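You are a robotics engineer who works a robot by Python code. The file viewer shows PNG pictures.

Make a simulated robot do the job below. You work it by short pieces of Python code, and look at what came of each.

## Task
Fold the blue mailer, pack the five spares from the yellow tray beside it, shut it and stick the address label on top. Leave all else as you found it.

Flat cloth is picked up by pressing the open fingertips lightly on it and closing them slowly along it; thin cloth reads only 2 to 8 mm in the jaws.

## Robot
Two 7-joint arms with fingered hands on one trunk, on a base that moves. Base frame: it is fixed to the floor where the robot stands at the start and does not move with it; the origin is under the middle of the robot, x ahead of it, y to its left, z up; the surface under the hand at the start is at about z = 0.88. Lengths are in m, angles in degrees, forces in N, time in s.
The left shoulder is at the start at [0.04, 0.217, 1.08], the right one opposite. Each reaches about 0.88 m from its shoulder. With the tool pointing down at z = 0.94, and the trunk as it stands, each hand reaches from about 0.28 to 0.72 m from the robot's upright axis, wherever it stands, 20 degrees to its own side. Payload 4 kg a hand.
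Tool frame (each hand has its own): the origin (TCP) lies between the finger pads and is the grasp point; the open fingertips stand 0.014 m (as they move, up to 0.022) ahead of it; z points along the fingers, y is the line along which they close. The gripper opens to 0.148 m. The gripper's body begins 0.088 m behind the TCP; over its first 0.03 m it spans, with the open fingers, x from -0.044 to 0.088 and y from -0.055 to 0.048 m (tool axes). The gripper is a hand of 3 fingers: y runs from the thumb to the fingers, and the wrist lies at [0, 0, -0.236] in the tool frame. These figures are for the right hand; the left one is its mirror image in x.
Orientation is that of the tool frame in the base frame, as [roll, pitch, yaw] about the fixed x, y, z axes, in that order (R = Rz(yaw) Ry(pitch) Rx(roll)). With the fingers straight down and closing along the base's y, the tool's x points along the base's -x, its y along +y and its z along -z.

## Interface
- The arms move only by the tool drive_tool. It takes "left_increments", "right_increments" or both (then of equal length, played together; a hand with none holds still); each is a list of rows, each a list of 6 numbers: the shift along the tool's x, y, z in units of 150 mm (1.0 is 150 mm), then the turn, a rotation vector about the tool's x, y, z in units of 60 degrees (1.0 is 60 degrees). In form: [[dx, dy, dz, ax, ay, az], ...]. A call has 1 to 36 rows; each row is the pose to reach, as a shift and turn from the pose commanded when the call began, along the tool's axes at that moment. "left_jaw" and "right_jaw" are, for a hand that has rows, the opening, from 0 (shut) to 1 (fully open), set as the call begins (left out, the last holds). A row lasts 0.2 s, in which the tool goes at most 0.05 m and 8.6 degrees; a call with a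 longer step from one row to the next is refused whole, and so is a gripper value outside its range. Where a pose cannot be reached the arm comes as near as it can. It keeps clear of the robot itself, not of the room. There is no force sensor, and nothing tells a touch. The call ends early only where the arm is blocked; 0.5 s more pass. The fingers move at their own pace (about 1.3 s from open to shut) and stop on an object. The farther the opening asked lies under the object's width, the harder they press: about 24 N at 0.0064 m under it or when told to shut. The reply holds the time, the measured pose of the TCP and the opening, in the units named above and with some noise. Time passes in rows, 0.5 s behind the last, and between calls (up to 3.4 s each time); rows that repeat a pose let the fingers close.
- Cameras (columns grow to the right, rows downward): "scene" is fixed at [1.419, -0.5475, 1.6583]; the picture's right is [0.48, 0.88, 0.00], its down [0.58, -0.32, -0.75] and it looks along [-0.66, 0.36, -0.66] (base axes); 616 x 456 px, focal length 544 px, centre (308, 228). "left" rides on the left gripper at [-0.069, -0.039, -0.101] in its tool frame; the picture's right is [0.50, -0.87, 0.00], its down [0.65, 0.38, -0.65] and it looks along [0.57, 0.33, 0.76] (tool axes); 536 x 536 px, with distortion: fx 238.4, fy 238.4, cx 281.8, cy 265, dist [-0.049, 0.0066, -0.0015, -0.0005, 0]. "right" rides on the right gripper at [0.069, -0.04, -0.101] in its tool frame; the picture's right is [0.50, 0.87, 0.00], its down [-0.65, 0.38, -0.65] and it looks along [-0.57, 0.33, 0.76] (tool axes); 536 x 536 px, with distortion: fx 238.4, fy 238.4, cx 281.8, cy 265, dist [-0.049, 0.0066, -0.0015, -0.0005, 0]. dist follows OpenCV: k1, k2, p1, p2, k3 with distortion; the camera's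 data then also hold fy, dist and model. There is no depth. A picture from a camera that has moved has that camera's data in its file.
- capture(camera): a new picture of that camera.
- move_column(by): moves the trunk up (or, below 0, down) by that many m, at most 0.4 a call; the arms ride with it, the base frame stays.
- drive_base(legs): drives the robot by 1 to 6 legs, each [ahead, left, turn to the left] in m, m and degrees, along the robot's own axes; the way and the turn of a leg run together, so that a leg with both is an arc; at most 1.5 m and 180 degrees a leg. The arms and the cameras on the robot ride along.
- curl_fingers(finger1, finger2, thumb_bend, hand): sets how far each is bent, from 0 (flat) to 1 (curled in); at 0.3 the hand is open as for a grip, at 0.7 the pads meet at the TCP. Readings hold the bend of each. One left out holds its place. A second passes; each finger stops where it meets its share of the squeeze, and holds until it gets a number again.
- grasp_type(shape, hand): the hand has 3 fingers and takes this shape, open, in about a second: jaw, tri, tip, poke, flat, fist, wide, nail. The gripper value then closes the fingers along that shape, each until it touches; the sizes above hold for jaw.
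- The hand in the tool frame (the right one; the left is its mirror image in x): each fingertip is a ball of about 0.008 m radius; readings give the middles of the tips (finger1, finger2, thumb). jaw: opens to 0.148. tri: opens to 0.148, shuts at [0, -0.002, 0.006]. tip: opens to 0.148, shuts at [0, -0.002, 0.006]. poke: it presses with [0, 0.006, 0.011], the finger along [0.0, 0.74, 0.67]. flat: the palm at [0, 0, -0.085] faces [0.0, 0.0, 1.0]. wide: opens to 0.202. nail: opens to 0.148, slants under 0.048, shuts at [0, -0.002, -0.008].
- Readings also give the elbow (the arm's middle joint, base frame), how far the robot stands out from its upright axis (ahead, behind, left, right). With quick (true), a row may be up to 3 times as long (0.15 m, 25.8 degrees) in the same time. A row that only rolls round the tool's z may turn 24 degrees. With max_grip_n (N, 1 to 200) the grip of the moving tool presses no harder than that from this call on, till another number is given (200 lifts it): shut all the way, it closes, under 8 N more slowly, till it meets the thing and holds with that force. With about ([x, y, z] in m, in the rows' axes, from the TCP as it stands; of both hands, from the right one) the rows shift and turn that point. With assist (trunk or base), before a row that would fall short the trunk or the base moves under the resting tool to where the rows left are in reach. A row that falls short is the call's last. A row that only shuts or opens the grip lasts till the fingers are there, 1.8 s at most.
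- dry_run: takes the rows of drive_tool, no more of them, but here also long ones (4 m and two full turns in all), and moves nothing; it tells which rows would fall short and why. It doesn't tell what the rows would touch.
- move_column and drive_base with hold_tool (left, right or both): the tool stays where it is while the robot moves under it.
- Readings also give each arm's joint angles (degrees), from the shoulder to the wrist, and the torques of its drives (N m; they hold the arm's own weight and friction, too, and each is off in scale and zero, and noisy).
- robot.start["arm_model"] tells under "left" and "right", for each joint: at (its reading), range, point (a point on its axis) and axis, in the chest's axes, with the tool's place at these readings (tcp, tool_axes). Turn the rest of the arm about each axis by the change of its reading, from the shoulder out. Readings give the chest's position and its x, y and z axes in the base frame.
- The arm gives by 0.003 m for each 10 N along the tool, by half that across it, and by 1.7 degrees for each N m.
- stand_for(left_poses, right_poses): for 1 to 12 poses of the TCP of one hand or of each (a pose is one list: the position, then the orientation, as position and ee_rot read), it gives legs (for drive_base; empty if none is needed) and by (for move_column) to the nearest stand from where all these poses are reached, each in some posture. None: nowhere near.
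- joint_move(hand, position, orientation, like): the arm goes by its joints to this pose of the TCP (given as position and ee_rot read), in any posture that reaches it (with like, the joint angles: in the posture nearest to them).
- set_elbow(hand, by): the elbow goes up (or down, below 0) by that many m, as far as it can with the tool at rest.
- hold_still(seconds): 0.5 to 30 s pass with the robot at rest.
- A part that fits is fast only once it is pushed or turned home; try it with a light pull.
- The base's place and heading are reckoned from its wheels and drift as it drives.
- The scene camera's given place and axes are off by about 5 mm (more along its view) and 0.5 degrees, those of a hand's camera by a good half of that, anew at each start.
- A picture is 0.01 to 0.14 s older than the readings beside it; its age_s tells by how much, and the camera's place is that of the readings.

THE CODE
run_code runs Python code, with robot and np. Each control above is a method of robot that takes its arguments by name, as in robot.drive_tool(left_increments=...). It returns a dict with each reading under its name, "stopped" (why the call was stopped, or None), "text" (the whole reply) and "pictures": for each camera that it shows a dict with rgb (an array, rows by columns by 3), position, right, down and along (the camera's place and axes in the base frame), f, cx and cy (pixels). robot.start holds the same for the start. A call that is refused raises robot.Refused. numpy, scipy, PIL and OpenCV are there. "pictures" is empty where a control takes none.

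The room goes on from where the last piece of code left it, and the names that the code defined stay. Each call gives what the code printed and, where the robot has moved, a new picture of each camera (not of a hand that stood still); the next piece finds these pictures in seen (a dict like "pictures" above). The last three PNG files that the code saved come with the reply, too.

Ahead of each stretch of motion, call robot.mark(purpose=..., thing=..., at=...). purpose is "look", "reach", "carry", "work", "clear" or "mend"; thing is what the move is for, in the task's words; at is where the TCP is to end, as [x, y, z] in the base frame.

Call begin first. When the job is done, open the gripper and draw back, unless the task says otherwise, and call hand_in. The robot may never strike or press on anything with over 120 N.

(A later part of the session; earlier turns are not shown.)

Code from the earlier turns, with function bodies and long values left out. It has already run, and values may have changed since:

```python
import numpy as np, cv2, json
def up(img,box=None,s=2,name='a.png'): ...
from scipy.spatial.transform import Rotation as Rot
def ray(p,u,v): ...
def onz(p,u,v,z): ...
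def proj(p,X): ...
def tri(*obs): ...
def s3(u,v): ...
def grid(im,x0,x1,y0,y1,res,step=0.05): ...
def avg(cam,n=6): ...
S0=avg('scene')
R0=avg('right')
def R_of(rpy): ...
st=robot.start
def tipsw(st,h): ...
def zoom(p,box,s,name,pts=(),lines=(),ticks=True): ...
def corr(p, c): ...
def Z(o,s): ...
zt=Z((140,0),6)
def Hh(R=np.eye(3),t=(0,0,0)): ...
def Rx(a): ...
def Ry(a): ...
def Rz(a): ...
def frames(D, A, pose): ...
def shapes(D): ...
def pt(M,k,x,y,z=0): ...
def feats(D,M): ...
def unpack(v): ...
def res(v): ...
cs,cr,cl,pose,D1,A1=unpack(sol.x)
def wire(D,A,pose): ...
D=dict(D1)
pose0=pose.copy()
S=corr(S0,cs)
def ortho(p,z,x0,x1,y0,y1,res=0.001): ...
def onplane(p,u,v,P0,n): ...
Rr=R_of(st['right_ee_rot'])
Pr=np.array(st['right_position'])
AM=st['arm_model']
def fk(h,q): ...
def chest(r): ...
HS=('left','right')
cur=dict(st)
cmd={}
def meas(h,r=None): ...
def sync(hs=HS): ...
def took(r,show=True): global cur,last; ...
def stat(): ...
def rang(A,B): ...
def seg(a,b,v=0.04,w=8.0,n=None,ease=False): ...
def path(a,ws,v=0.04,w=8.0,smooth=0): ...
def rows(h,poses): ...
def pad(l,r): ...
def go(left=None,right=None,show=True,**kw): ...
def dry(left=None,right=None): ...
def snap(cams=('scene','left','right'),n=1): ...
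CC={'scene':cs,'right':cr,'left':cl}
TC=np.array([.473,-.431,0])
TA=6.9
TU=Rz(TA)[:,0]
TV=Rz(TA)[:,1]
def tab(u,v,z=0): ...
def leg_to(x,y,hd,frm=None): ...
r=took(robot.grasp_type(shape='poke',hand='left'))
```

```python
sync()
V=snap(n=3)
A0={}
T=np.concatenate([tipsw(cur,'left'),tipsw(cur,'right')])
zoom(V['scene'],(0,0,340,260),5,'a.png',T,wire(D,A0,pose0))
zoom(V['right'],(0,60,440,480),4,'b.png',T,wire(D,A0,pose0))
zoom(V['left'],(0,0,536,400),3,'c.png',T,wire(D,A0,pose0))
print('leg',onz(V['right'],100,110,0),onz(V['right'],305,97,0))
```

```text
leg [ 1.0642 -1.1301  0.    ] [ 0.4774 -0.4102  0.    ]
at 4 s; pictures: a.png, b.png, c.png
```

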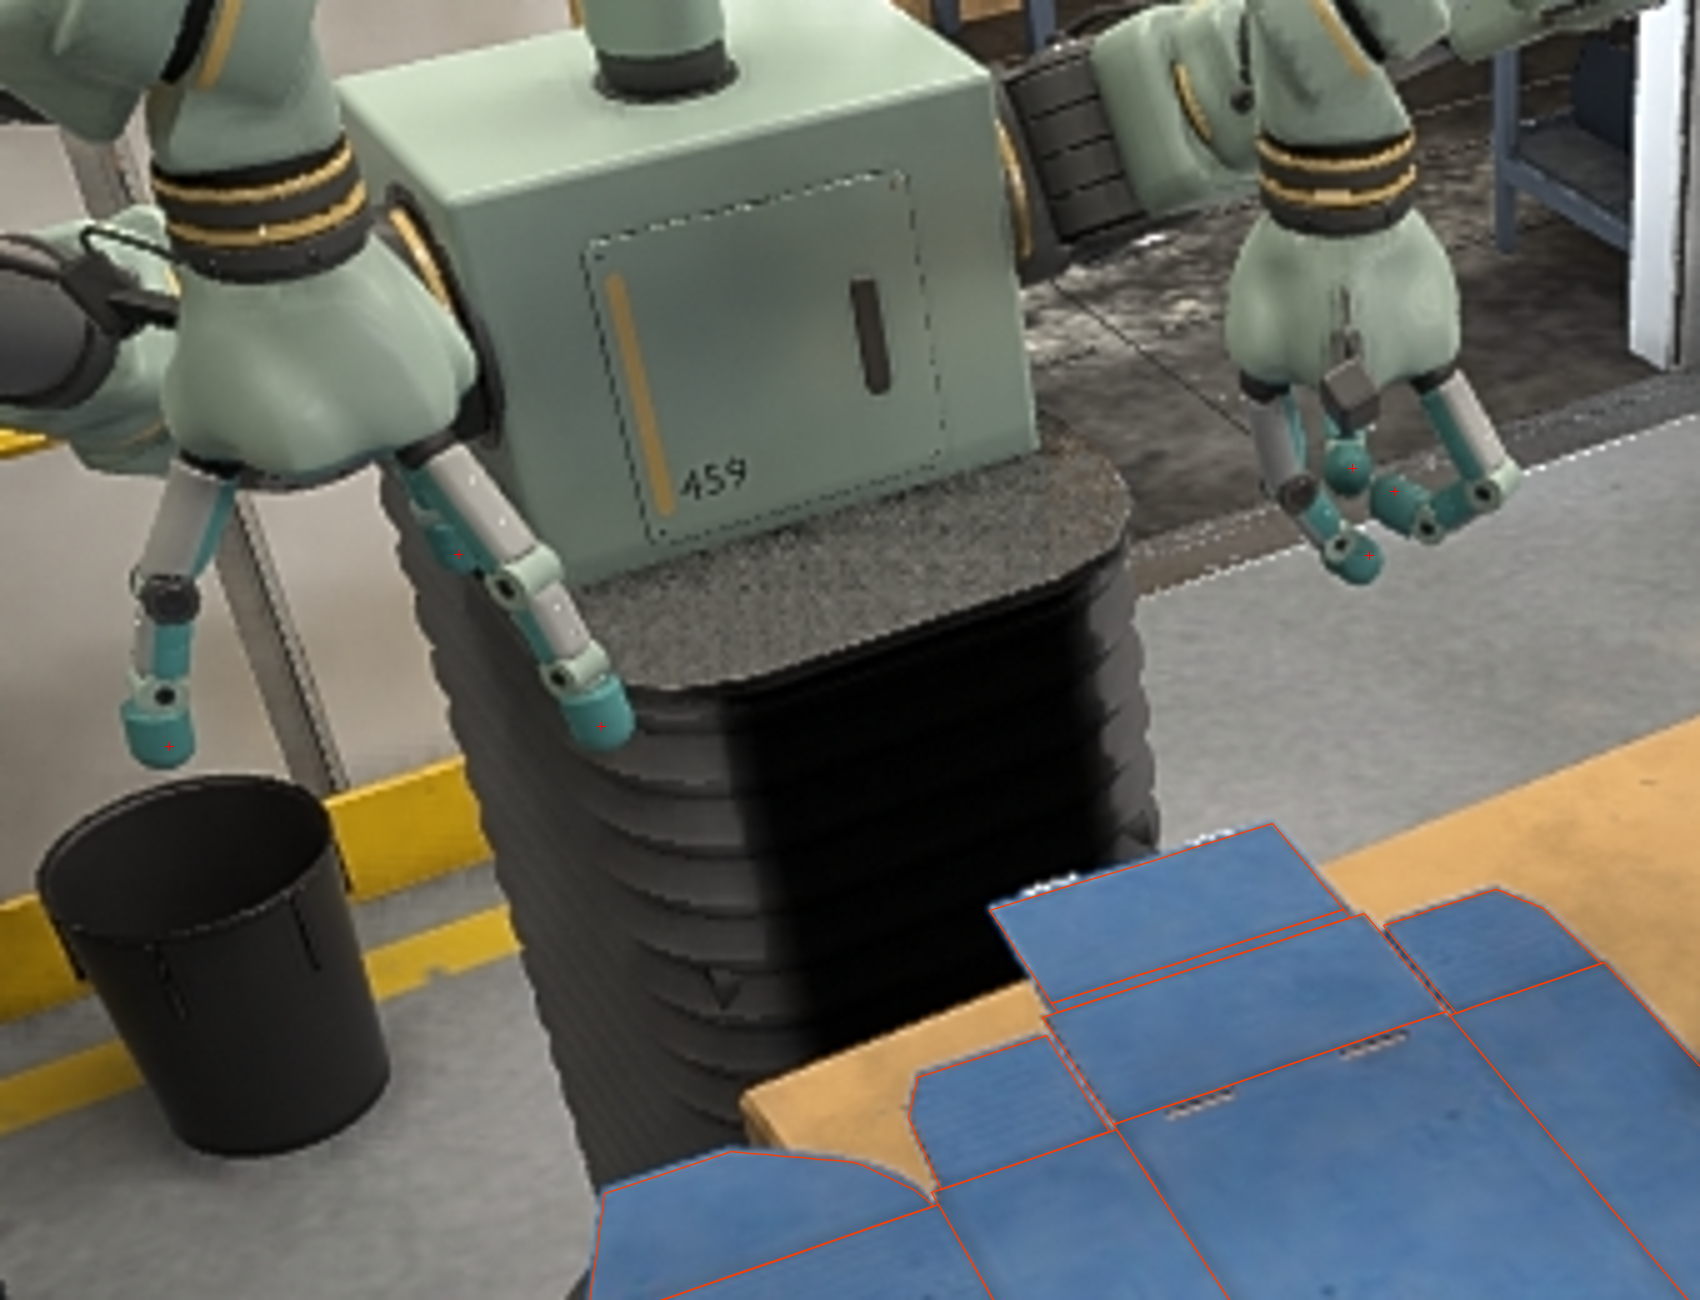

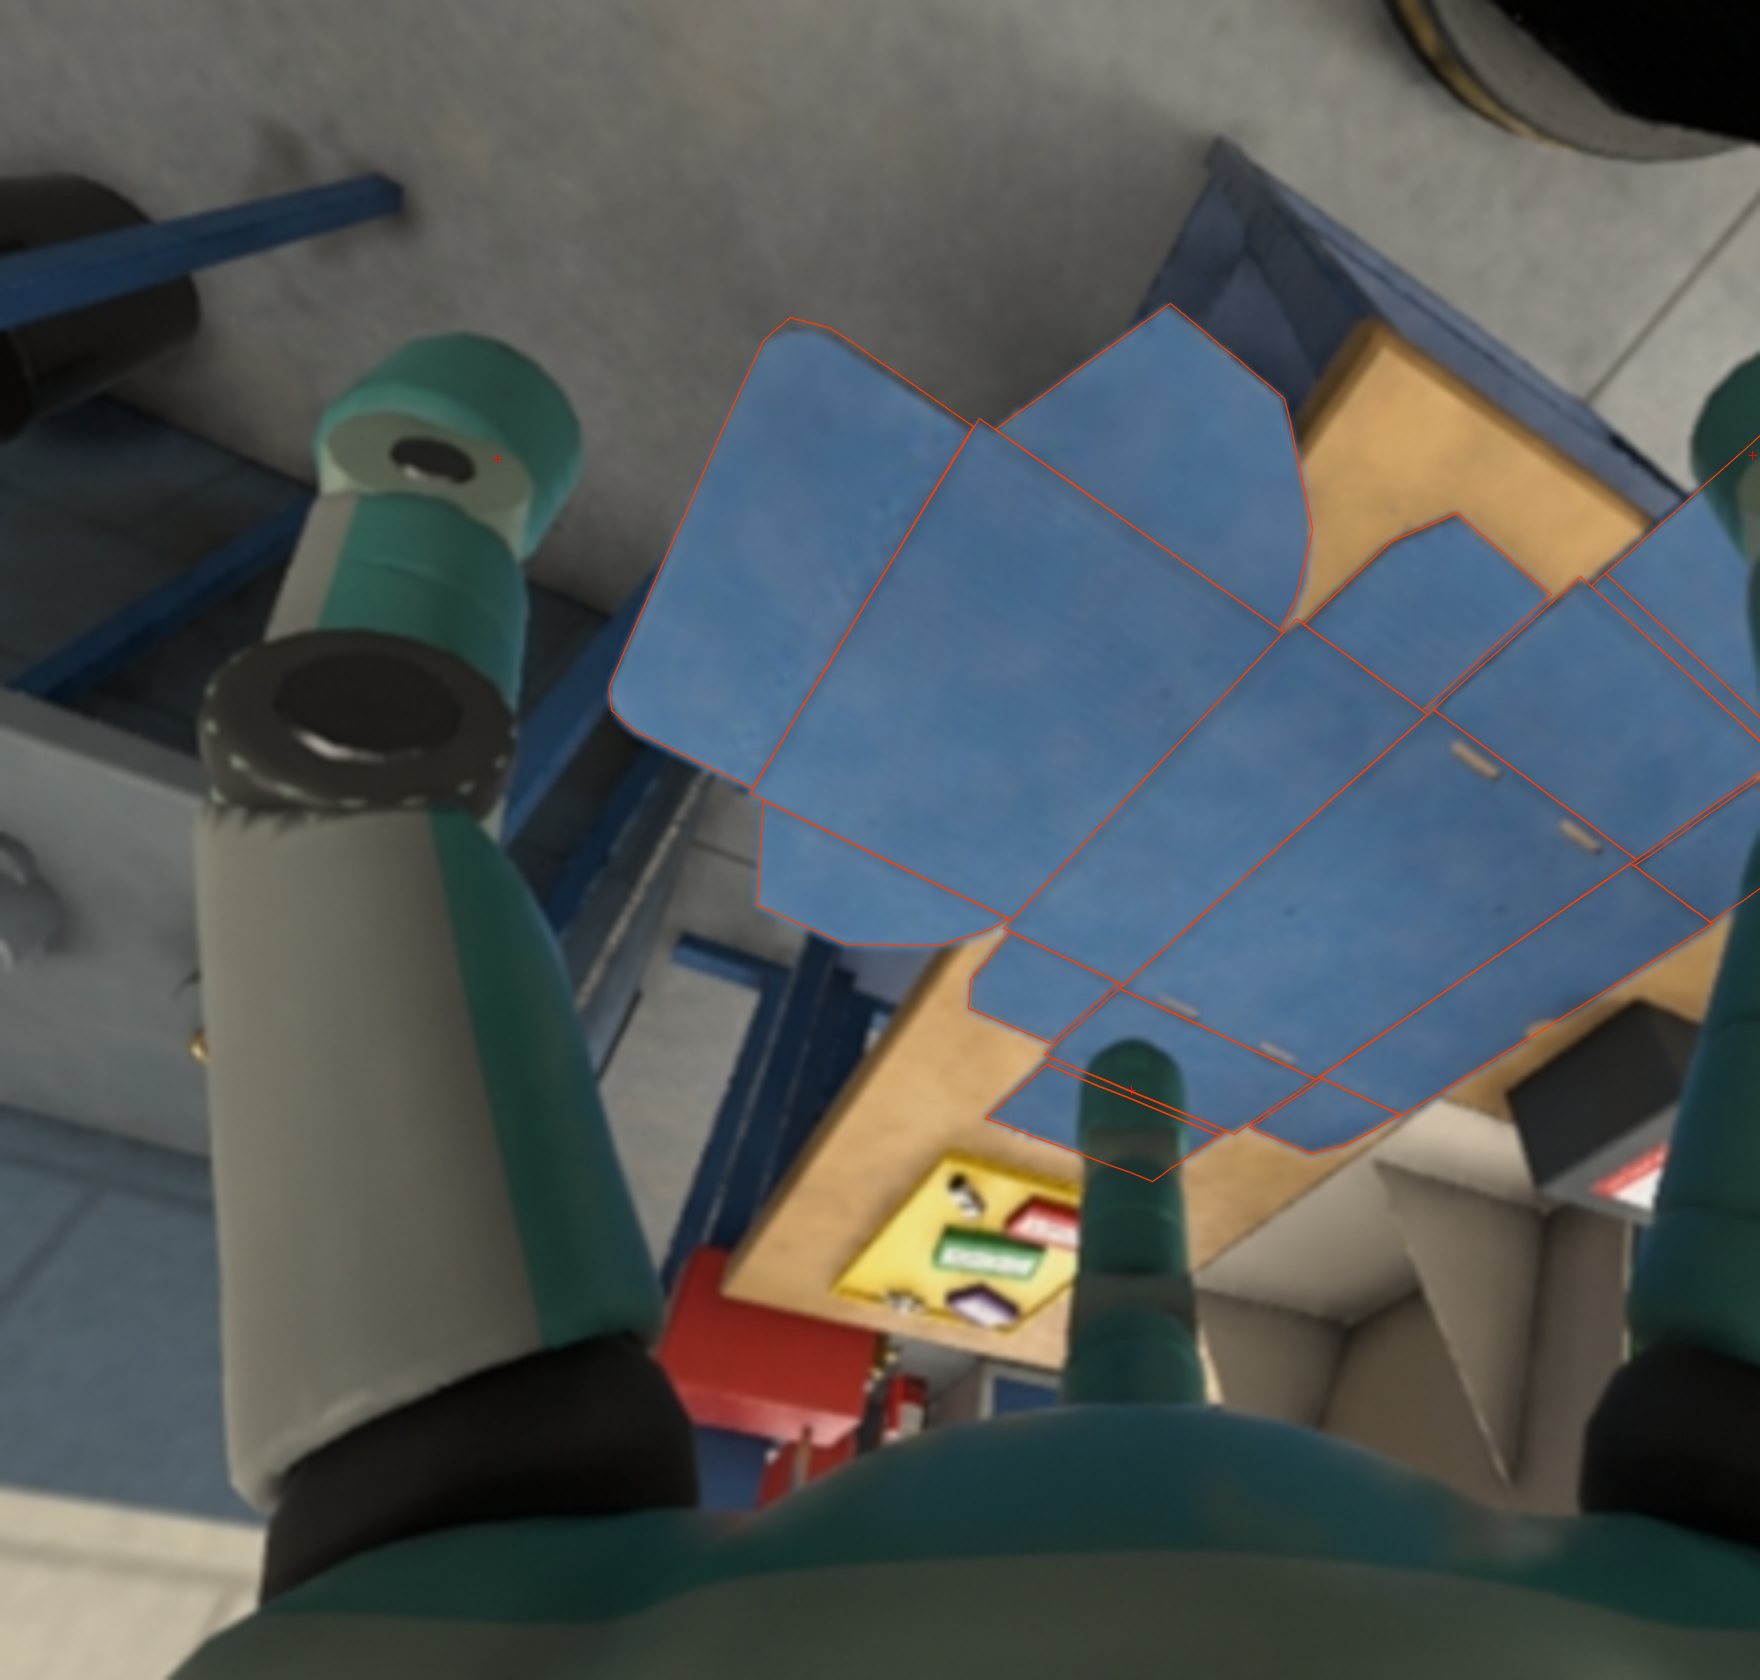

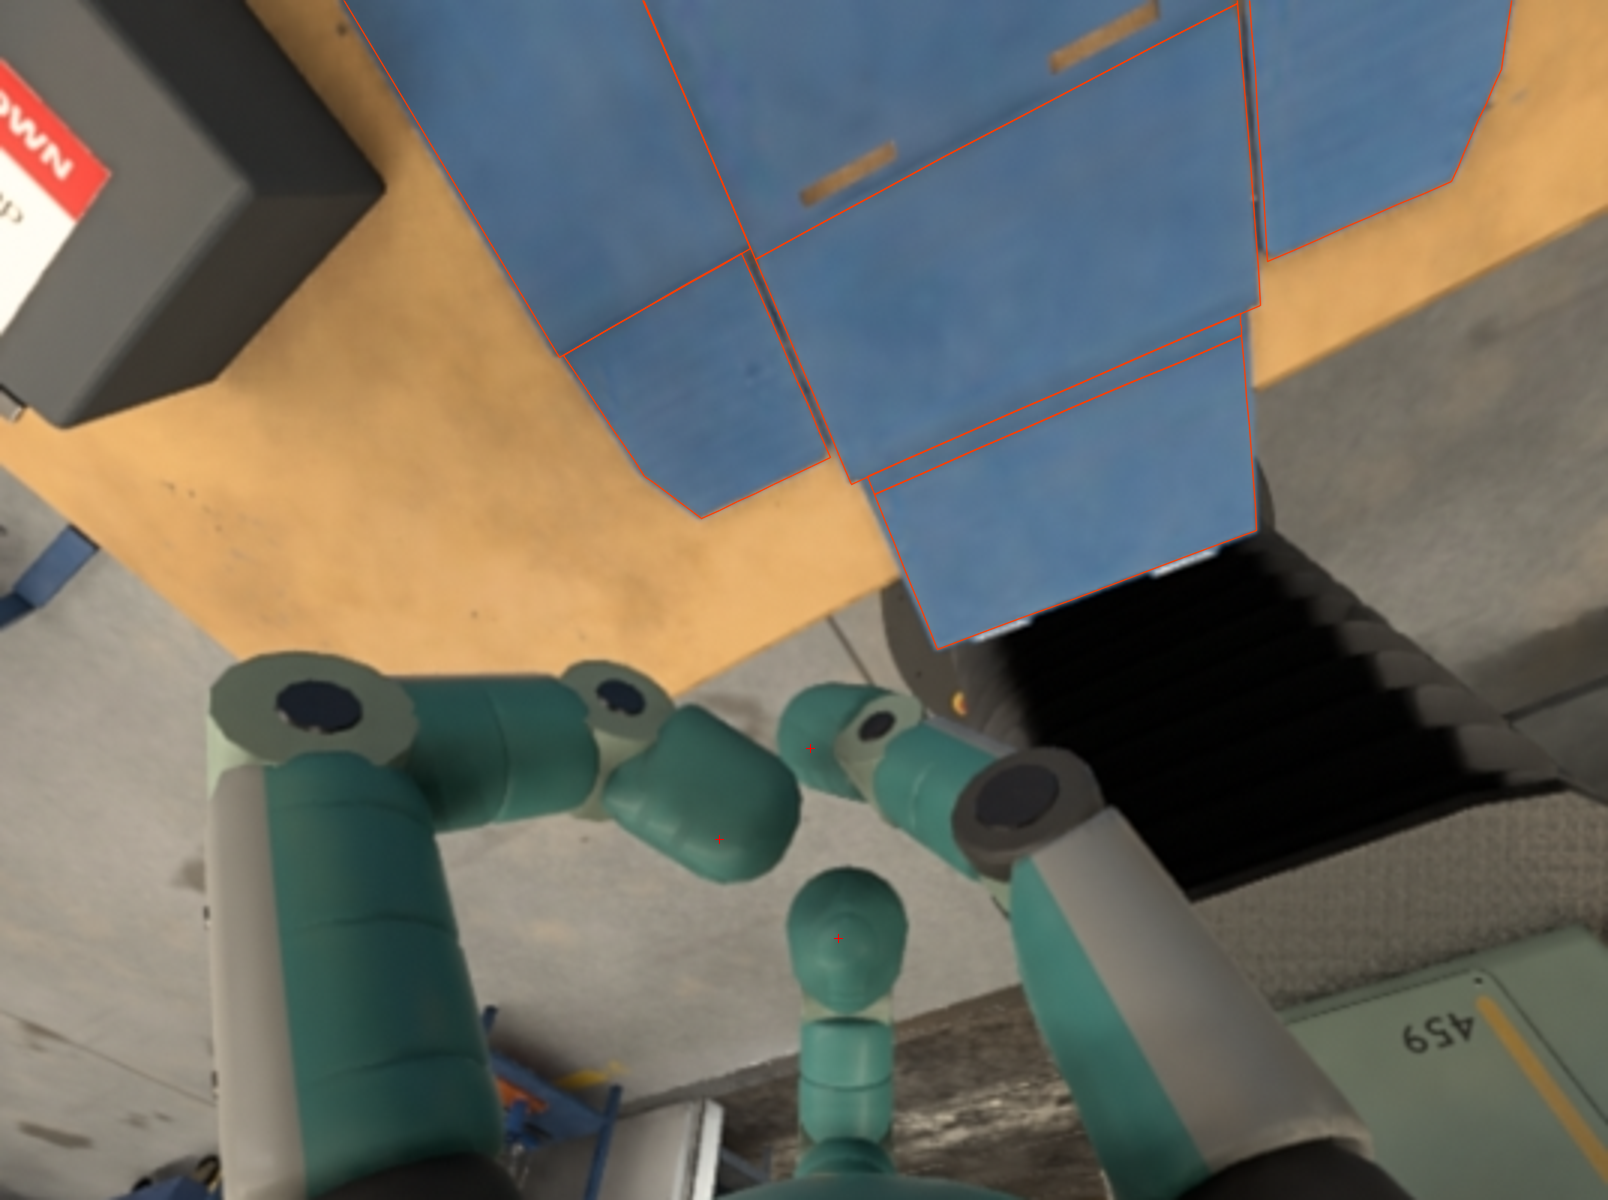

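```python
z5=Z((0,0),5);z3=Z((0,0),3)
o,d1=ray(V['left'],*z3(1190,903));_,d2=ray(V['left'],*z3(1480,797));n=np.cross(d1,d2)
def totab(X): d=np.asarray(X)-TC; return np.array([d@TU,d@TV,d[2]])
for q in((800,668),(1040,582)): print('plate edge',totab(onplane(V['scene'],*z5(*q),o,n)))
Pl,Rl=meas('left')
for nm,ang,pts in(('thumb',-90,[(1362,562),(1339,543),(1292,490),(1265,385)]),('f1',150,[(1395,493),(1436,522),(1497,483),(1435,378)])):
    e=np.array([np.cos(np.radians(ang)),np.sin(np.radians(ang)),0]);n=Rl@np.cross(e,[0,0,1])
    for q in pts:
        X=Rl.T@(onplane(V['scene'],*z5(*q),Pl,n)-Pl);print(nm,round(X@e,4),round(X[2],4))
# table edge and thickness of the board from the left camera
for q in((680,694),(895,578),(1258,388),(1600,208)): print('edge',totab(onz(V['left'],*z3(*q),0.878)))
def tool(zdir,ydir):
    z=np.array(zdir,float);z/=np.linalg.norm(z);y=np.array(ydir,float);y-=z*(y@z);y/=np.linalg.norm(y);return np.stack([np.cross(y,z),y,z],1)
DOWN=tool((0,0,-1),(0,1,0))
Rb0=Rz(pose0[3]); pb0=pose0[:3].copy()
pR=pb0+Rb0@[-0.01,-0.06,0]; RR=Rb0@DOWN
pr=path(cmd['right'],[(pR+[0,-.02,.07],RR),(pR+[0,0,.018],RR,0.02)],smooth=2)
Rt=Rz(TA)
RL=Rt@Rx(-25)@tool((0,0,-1),(0,-1,0)); print(RL)
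THUMB=np.array([0,.0049,.0037])
pl=path(cmd['left'],[(tab(0.0,.35,1.03),Rz(90)@cmd['left'][1]),(tab(-.02,.345,.93),RL)])
print(len(pl),len(pr)); dry(pl,pr)
```

```text
plate edge [-0.1855  0.1244  0.9559]
plate edge [-0.1812  0.2507  0.9624]
thumb -0.0012 0.006
thumb 0.0095 -0.0064
thumb 0.0302 -0.0371
thumb 0.0394 -0.0852
f1 0.0178 -0.0305
f1 0.0363 -0.0216
f1 0.0639 -0.0456
f1 0.0373 -0.0849
edge [-0.0019  0.4184  0.878 ]
edge [-0.0016  0.2962  0.878 ]
edge [-0.0018  0.1379  0.878 ]
edge [-0.0009  0.0205  0.878 ]
[[ 0.9928  0.1089  0.0508]
 [ 0.1201 -0.8997 -0.4196]
 [ 0.      0.4226 -0.9063]]
24 12
dry: every row is in reach
left fingertips at the last pose, as now bent (base frame): [[0.395, -0.088, 0.963], [0.425, -0.084, 0.961], [0.411, -0.097, 0.929]]
right fingertips at the last pose, as now bent (base frame): [[0.607, -0.232, 0.893], [0.748, -0.231, 0.893], [0.679, -0.354, 0.893]]
at 4 s; pictures: scene
```

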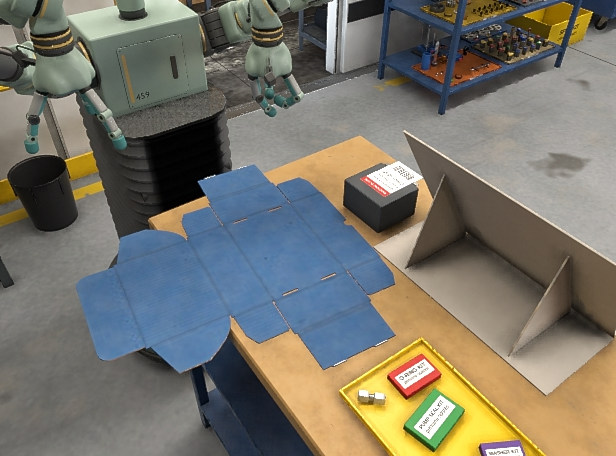

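```python
pb1=tab(.135,.14,.880); Rb1=Rz(14.9)
def bx(X,Y,Z=0): return pb1+Rb1@np.array([X,Y,Z])
RL=Rb1@Rx(-25)@tool((0,0,-1),(0,-1,0))
def attip(tip,Rm,off=THUMB): return (np.array(tip)-Rm@off,Rm)
pl=path(cmd['left'],[(tab(0.0,.34,1.03),Rz(90)@cmd['left'][1]),attip(bx(-.132,.20,.05),RL)])
pr=seg(cmd['right'],(pR+[0,-.01,.06],RR),n=18,ease=True)+seg((pR+[0,-.01,.06],RR),(pR+[0,0,.018],RR),n=6)
robot.mark(purpose='reach',thing='blue mailer',at=list(pR+[0,0,.013]))
r=go(pl,pr,right_jaw=0.6); print(cur['right_fingertips'],tipsw(cur,'right'))
r=go(right=seg(cmd['right'],(pR+[0,0,.0125],RR),n=3)); print(cur['right_fingertips'],tipsw(cur,'right'))
```

```text
left [ 0.4079 -0.1107  0.9327] [154.7, -0.1, 14.7] err mm [-1.8 -0.   1.4] deg [-0.3  0.   0.2] gap 0.0002 bend [0.78, 0.78, 0.9] 
   q [77.2, 50.5, -58.4, 129.1, -113.9, 104.6, 142.9] tau [14.29, 2.94, 5.92, -0.82, 0.05, -0.25, 0.0] elb [0.2662, 0.2164, 1.0384]
right [ 0.6771 -0.2737  0.8994] [-179.9, -0.2, -179.4] err mm [-3.  -0.5  1.3] deg [0.1 0.2 0.1] gap 0.0889 bend [0.46, 0.46, 0.46] 
   q [96.7, 3.8, -93.8, 43.7, -120.1, 113.0, 99.1] tau [16.67, 1.11, 4.94, 0.01, 0.11, 0.04, -0.04] elb [0.4622, -0.459, 1.124]
t 10.3 chest [0.04, -0.2947, 1.081]
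[[0.0444, 0.0263, 0.0059], [-0.0461, 0.0257, 0.0065], [0.0007, -0.0518, 0.0054]] [[ 0.6324 -0.2479  0.8936]
 [ 0.7229 -0.2475  0.8927]
 [ 0.6769 -0.3255  0.8941]]
left [ 0.408  -0.1103  0.9326] [154.7, -0.1, 14.7] err mm [-1.7  0.4  1.3] deg [-0.3  0.   0.2] gap 0.0002 bend [0.78, 0.78, 0.9] 
   q [77.1, 50.5, -58.5, 128.9, -113.9, 104.5, 142.7] tau [13.4, 3.24, 5.27, -1.43, -0.15, -0.23, -0.07] elb [0.2662, 0.2164, 1.0384]
right [ 0.6773 -0.2715  0.8979] [179.8, -0.1, -179.4] err mm [-2.8  1.7  5.3] deg [-0.2  0.1  0.1] gap 0.0884 bend [0.46, 0.46, 0.46] 
   q [96.4, 3.9, -93.5, 43.9, -120.1, 112.6, 99.5] tau [13.28, 1.24, 3.84, -0.43, 0.15, -0.21, -0.08] elb [0.4646, -0.4552, 1.12]
t 11.3 chest [0.039, -0.2943, 1.0808]
[[0.0444, 0.0263, 0.0059], [-0.0461, 0.0257, 0.0065], [0.0007, -0.0518, 0.0054]] [[ 0.6326 -0.2456  0.8922]
 [ 0.7231 -0.2453  0.8914]
 [ 0.6771 -0.3233  0.8923]]
at 11 s; pictures: scene, right, left
```

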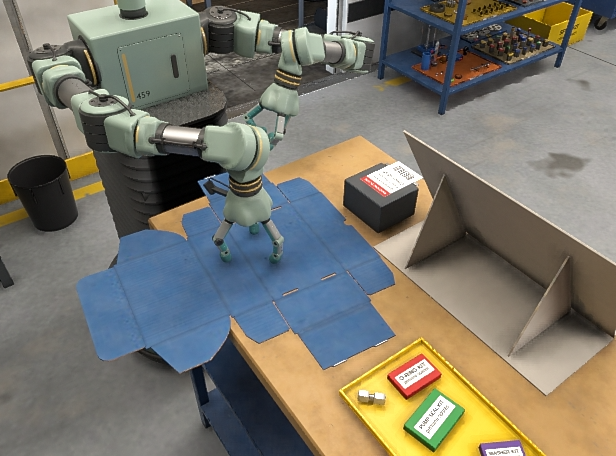

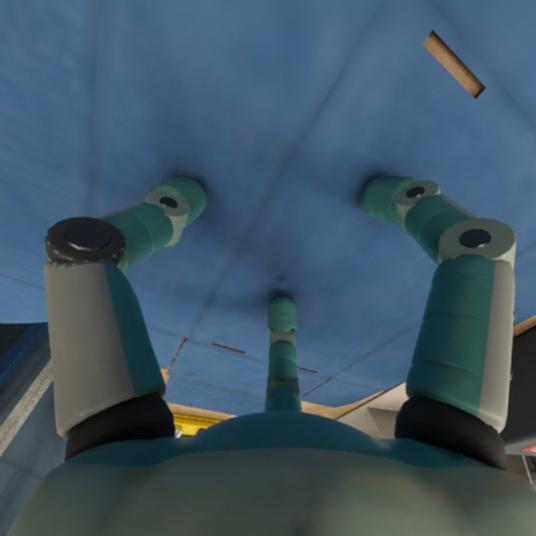

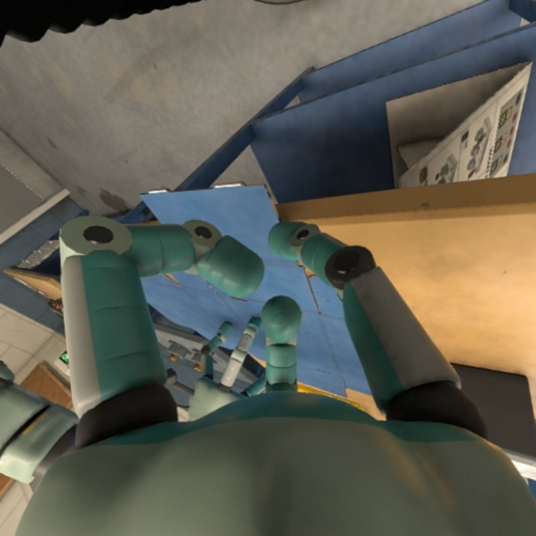

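```python
sync(['left']); cmd['right']=(cmd['right'][0]+[-.003,-.0005,.0013],cmd['right'][1])
V=snap(('left','right'),4)
up(V['left']['rgb'],(376,40,536,200),9,'a.png')
zoom(V['right'],(0,0,536,440),3,'b.png',tipsw(cur,'right'),wire(D,A0,pose0))
```

```text
at 11 s; pictures: a.png, b.png
```

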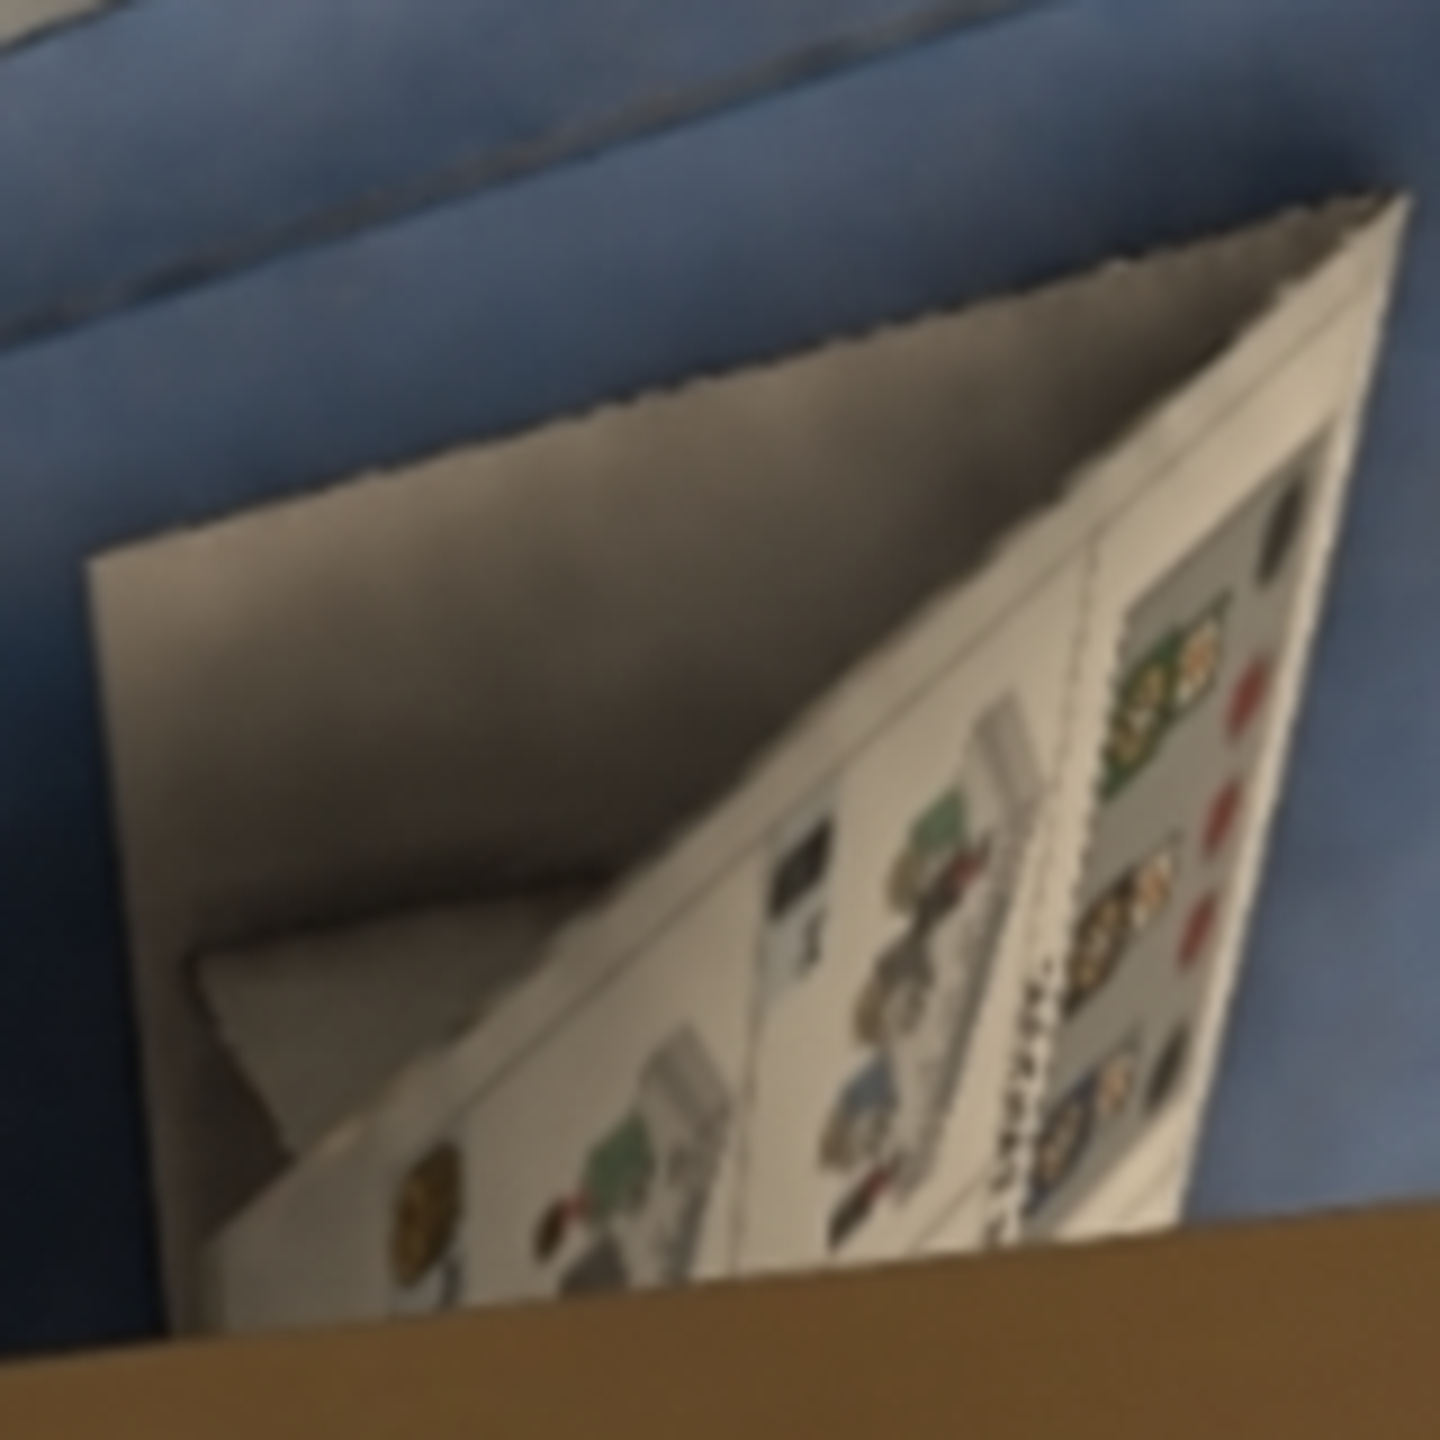

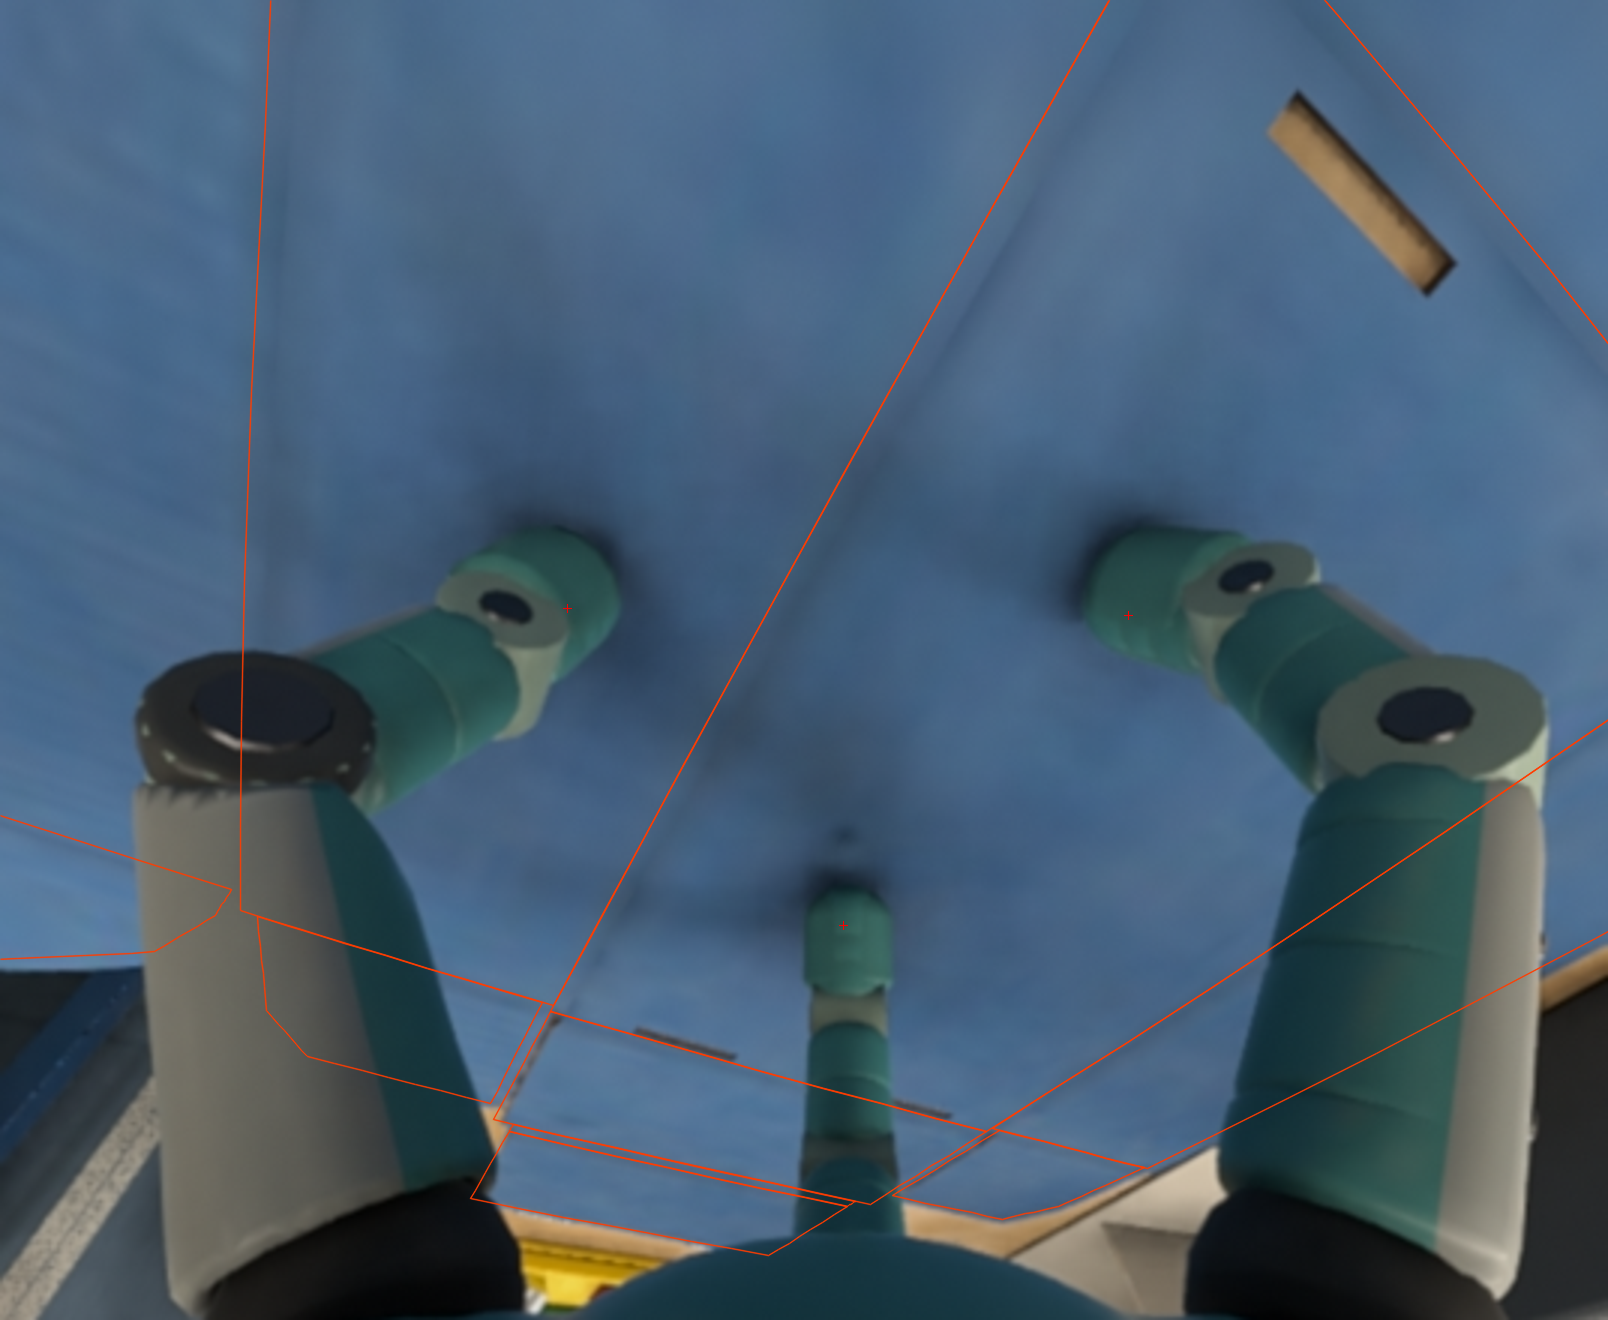

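```python
p0,R0c=cmd['right']; dR=Rb1@Rb0.T
p1=pb1+dR@(p0-pb0); p1[2]=p0[2]
robot.mark(purpose='work',thing='blue mailer',at=list(p1))
r=go(right=seg(cmd['right'],(p1,dR@R0c),n=10,ease=True))
V=snap(n=2); pose1=np.r_[pb1[:2],.881,14.9]
T=np.concatenate([tipsw(cur,'left'),tipsw(cur,'right')])
zoom(V['scene'],(0,100,400,400),4,'a.png',T,wire(D,A0,pose1))
zoom(V['left'],(0,60,536,460),3,'b.png',T,wire(D,A0,pose1))
```

```text
left [ 0.4083 -0.1106  0.9326] [154.7, -0.1, 14.7] err mm [ 0.3 -0.3  0. ] deg [0. 0. 0.] gap 0.0002 bend [0.78, 0.78, 0.9] 
   q [77.6, 50.4, -58.3, 128.8, -113.6, 104.9, 142.7] tau [13.33, 3.37, 5.68, -0.89, -0.1, -0.35, 0.04] elb [0.2608, 0.2159, 1.0389]
right [ 0.5935 -0.3356  0.8989] [179.5, 0.2, -165.1] err mm [0.3 2.  5. ] deg [-0.5 -0.2 -0. ] gap 0.0908 bend [0.45, 0.45, 0.46] 
   q [96.9, 24.0, -90.5, 84.6, -121.0, 112.8, 105.8] tau [12.46, 1.17, 4.81, 0.58, 0.31, 0.57, -0.08] elb [0.4583, -0.5842, 1.1184]
t 13.9 chest [0.0405, -0.2942, 1.0771]
at 14 s; pictures: scene, right, a.png, b.png
```

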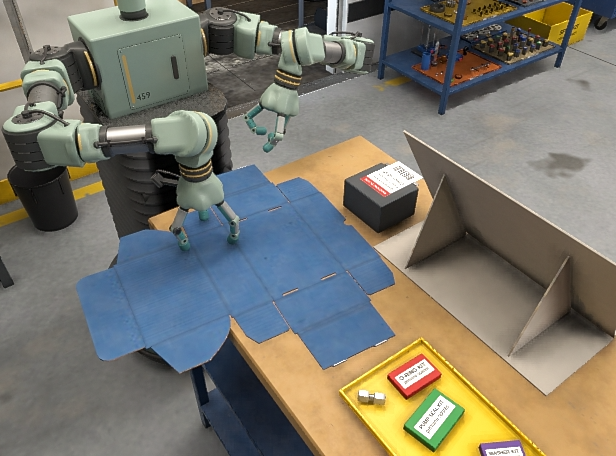

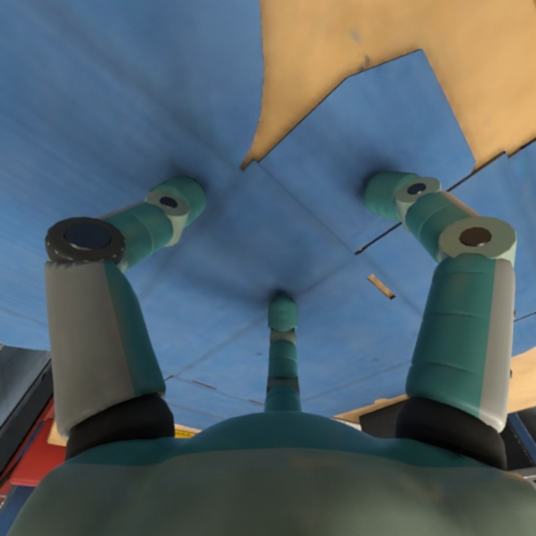

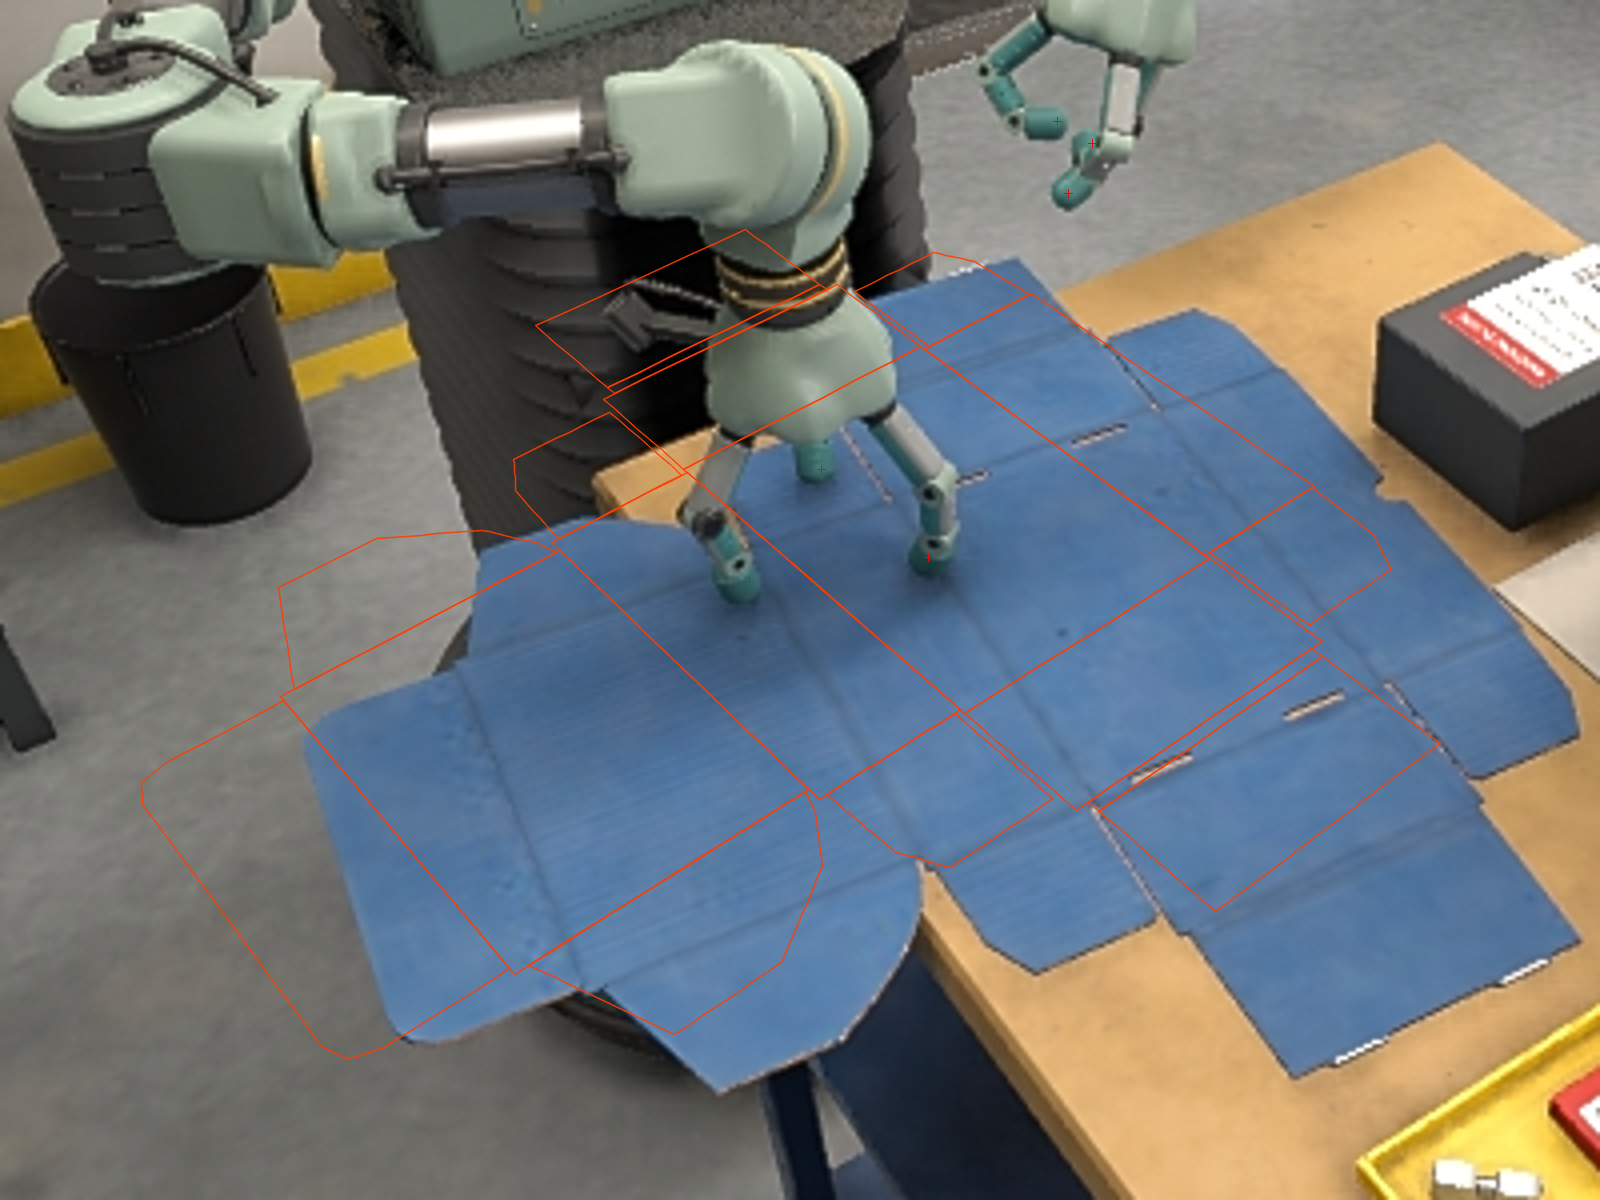

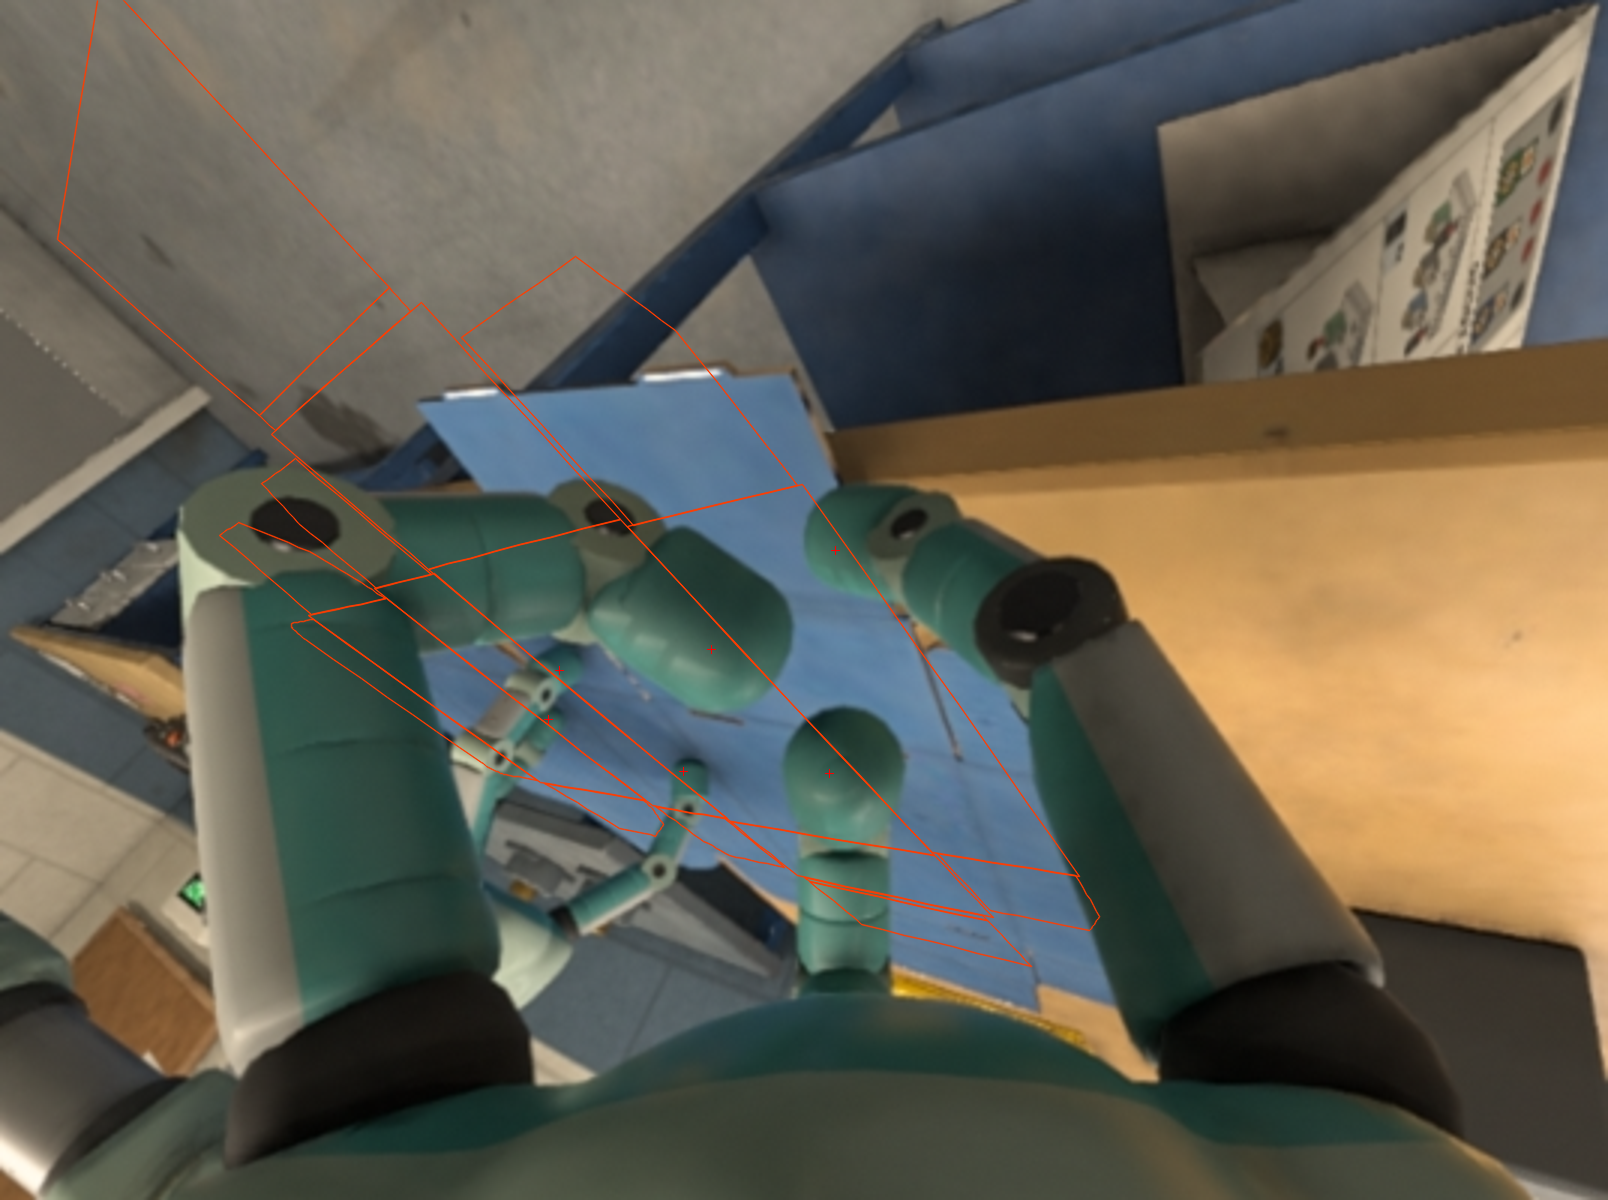

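```python
Rraw=avg('right',3); Lraw=avg('left',3); Sraw=avg('scene',3)
zoom(corr(Rraw,cr),(160,0,536,330),4,'a.png',tipsw(cur,'right'),wire(D,A0,pose0))
zoom(corr(Lraw,cl),(120,150,380,380),6,'b.png',tipsw(cur,'right'),wire(D,A0,pose0))
zoom(corr(Sraw,cs),(60,150,420,390),4,'c.png',T,wire(D,A0,pose0))
```

```text
at 14 s; pictures: a.png, b.png, c.png
```

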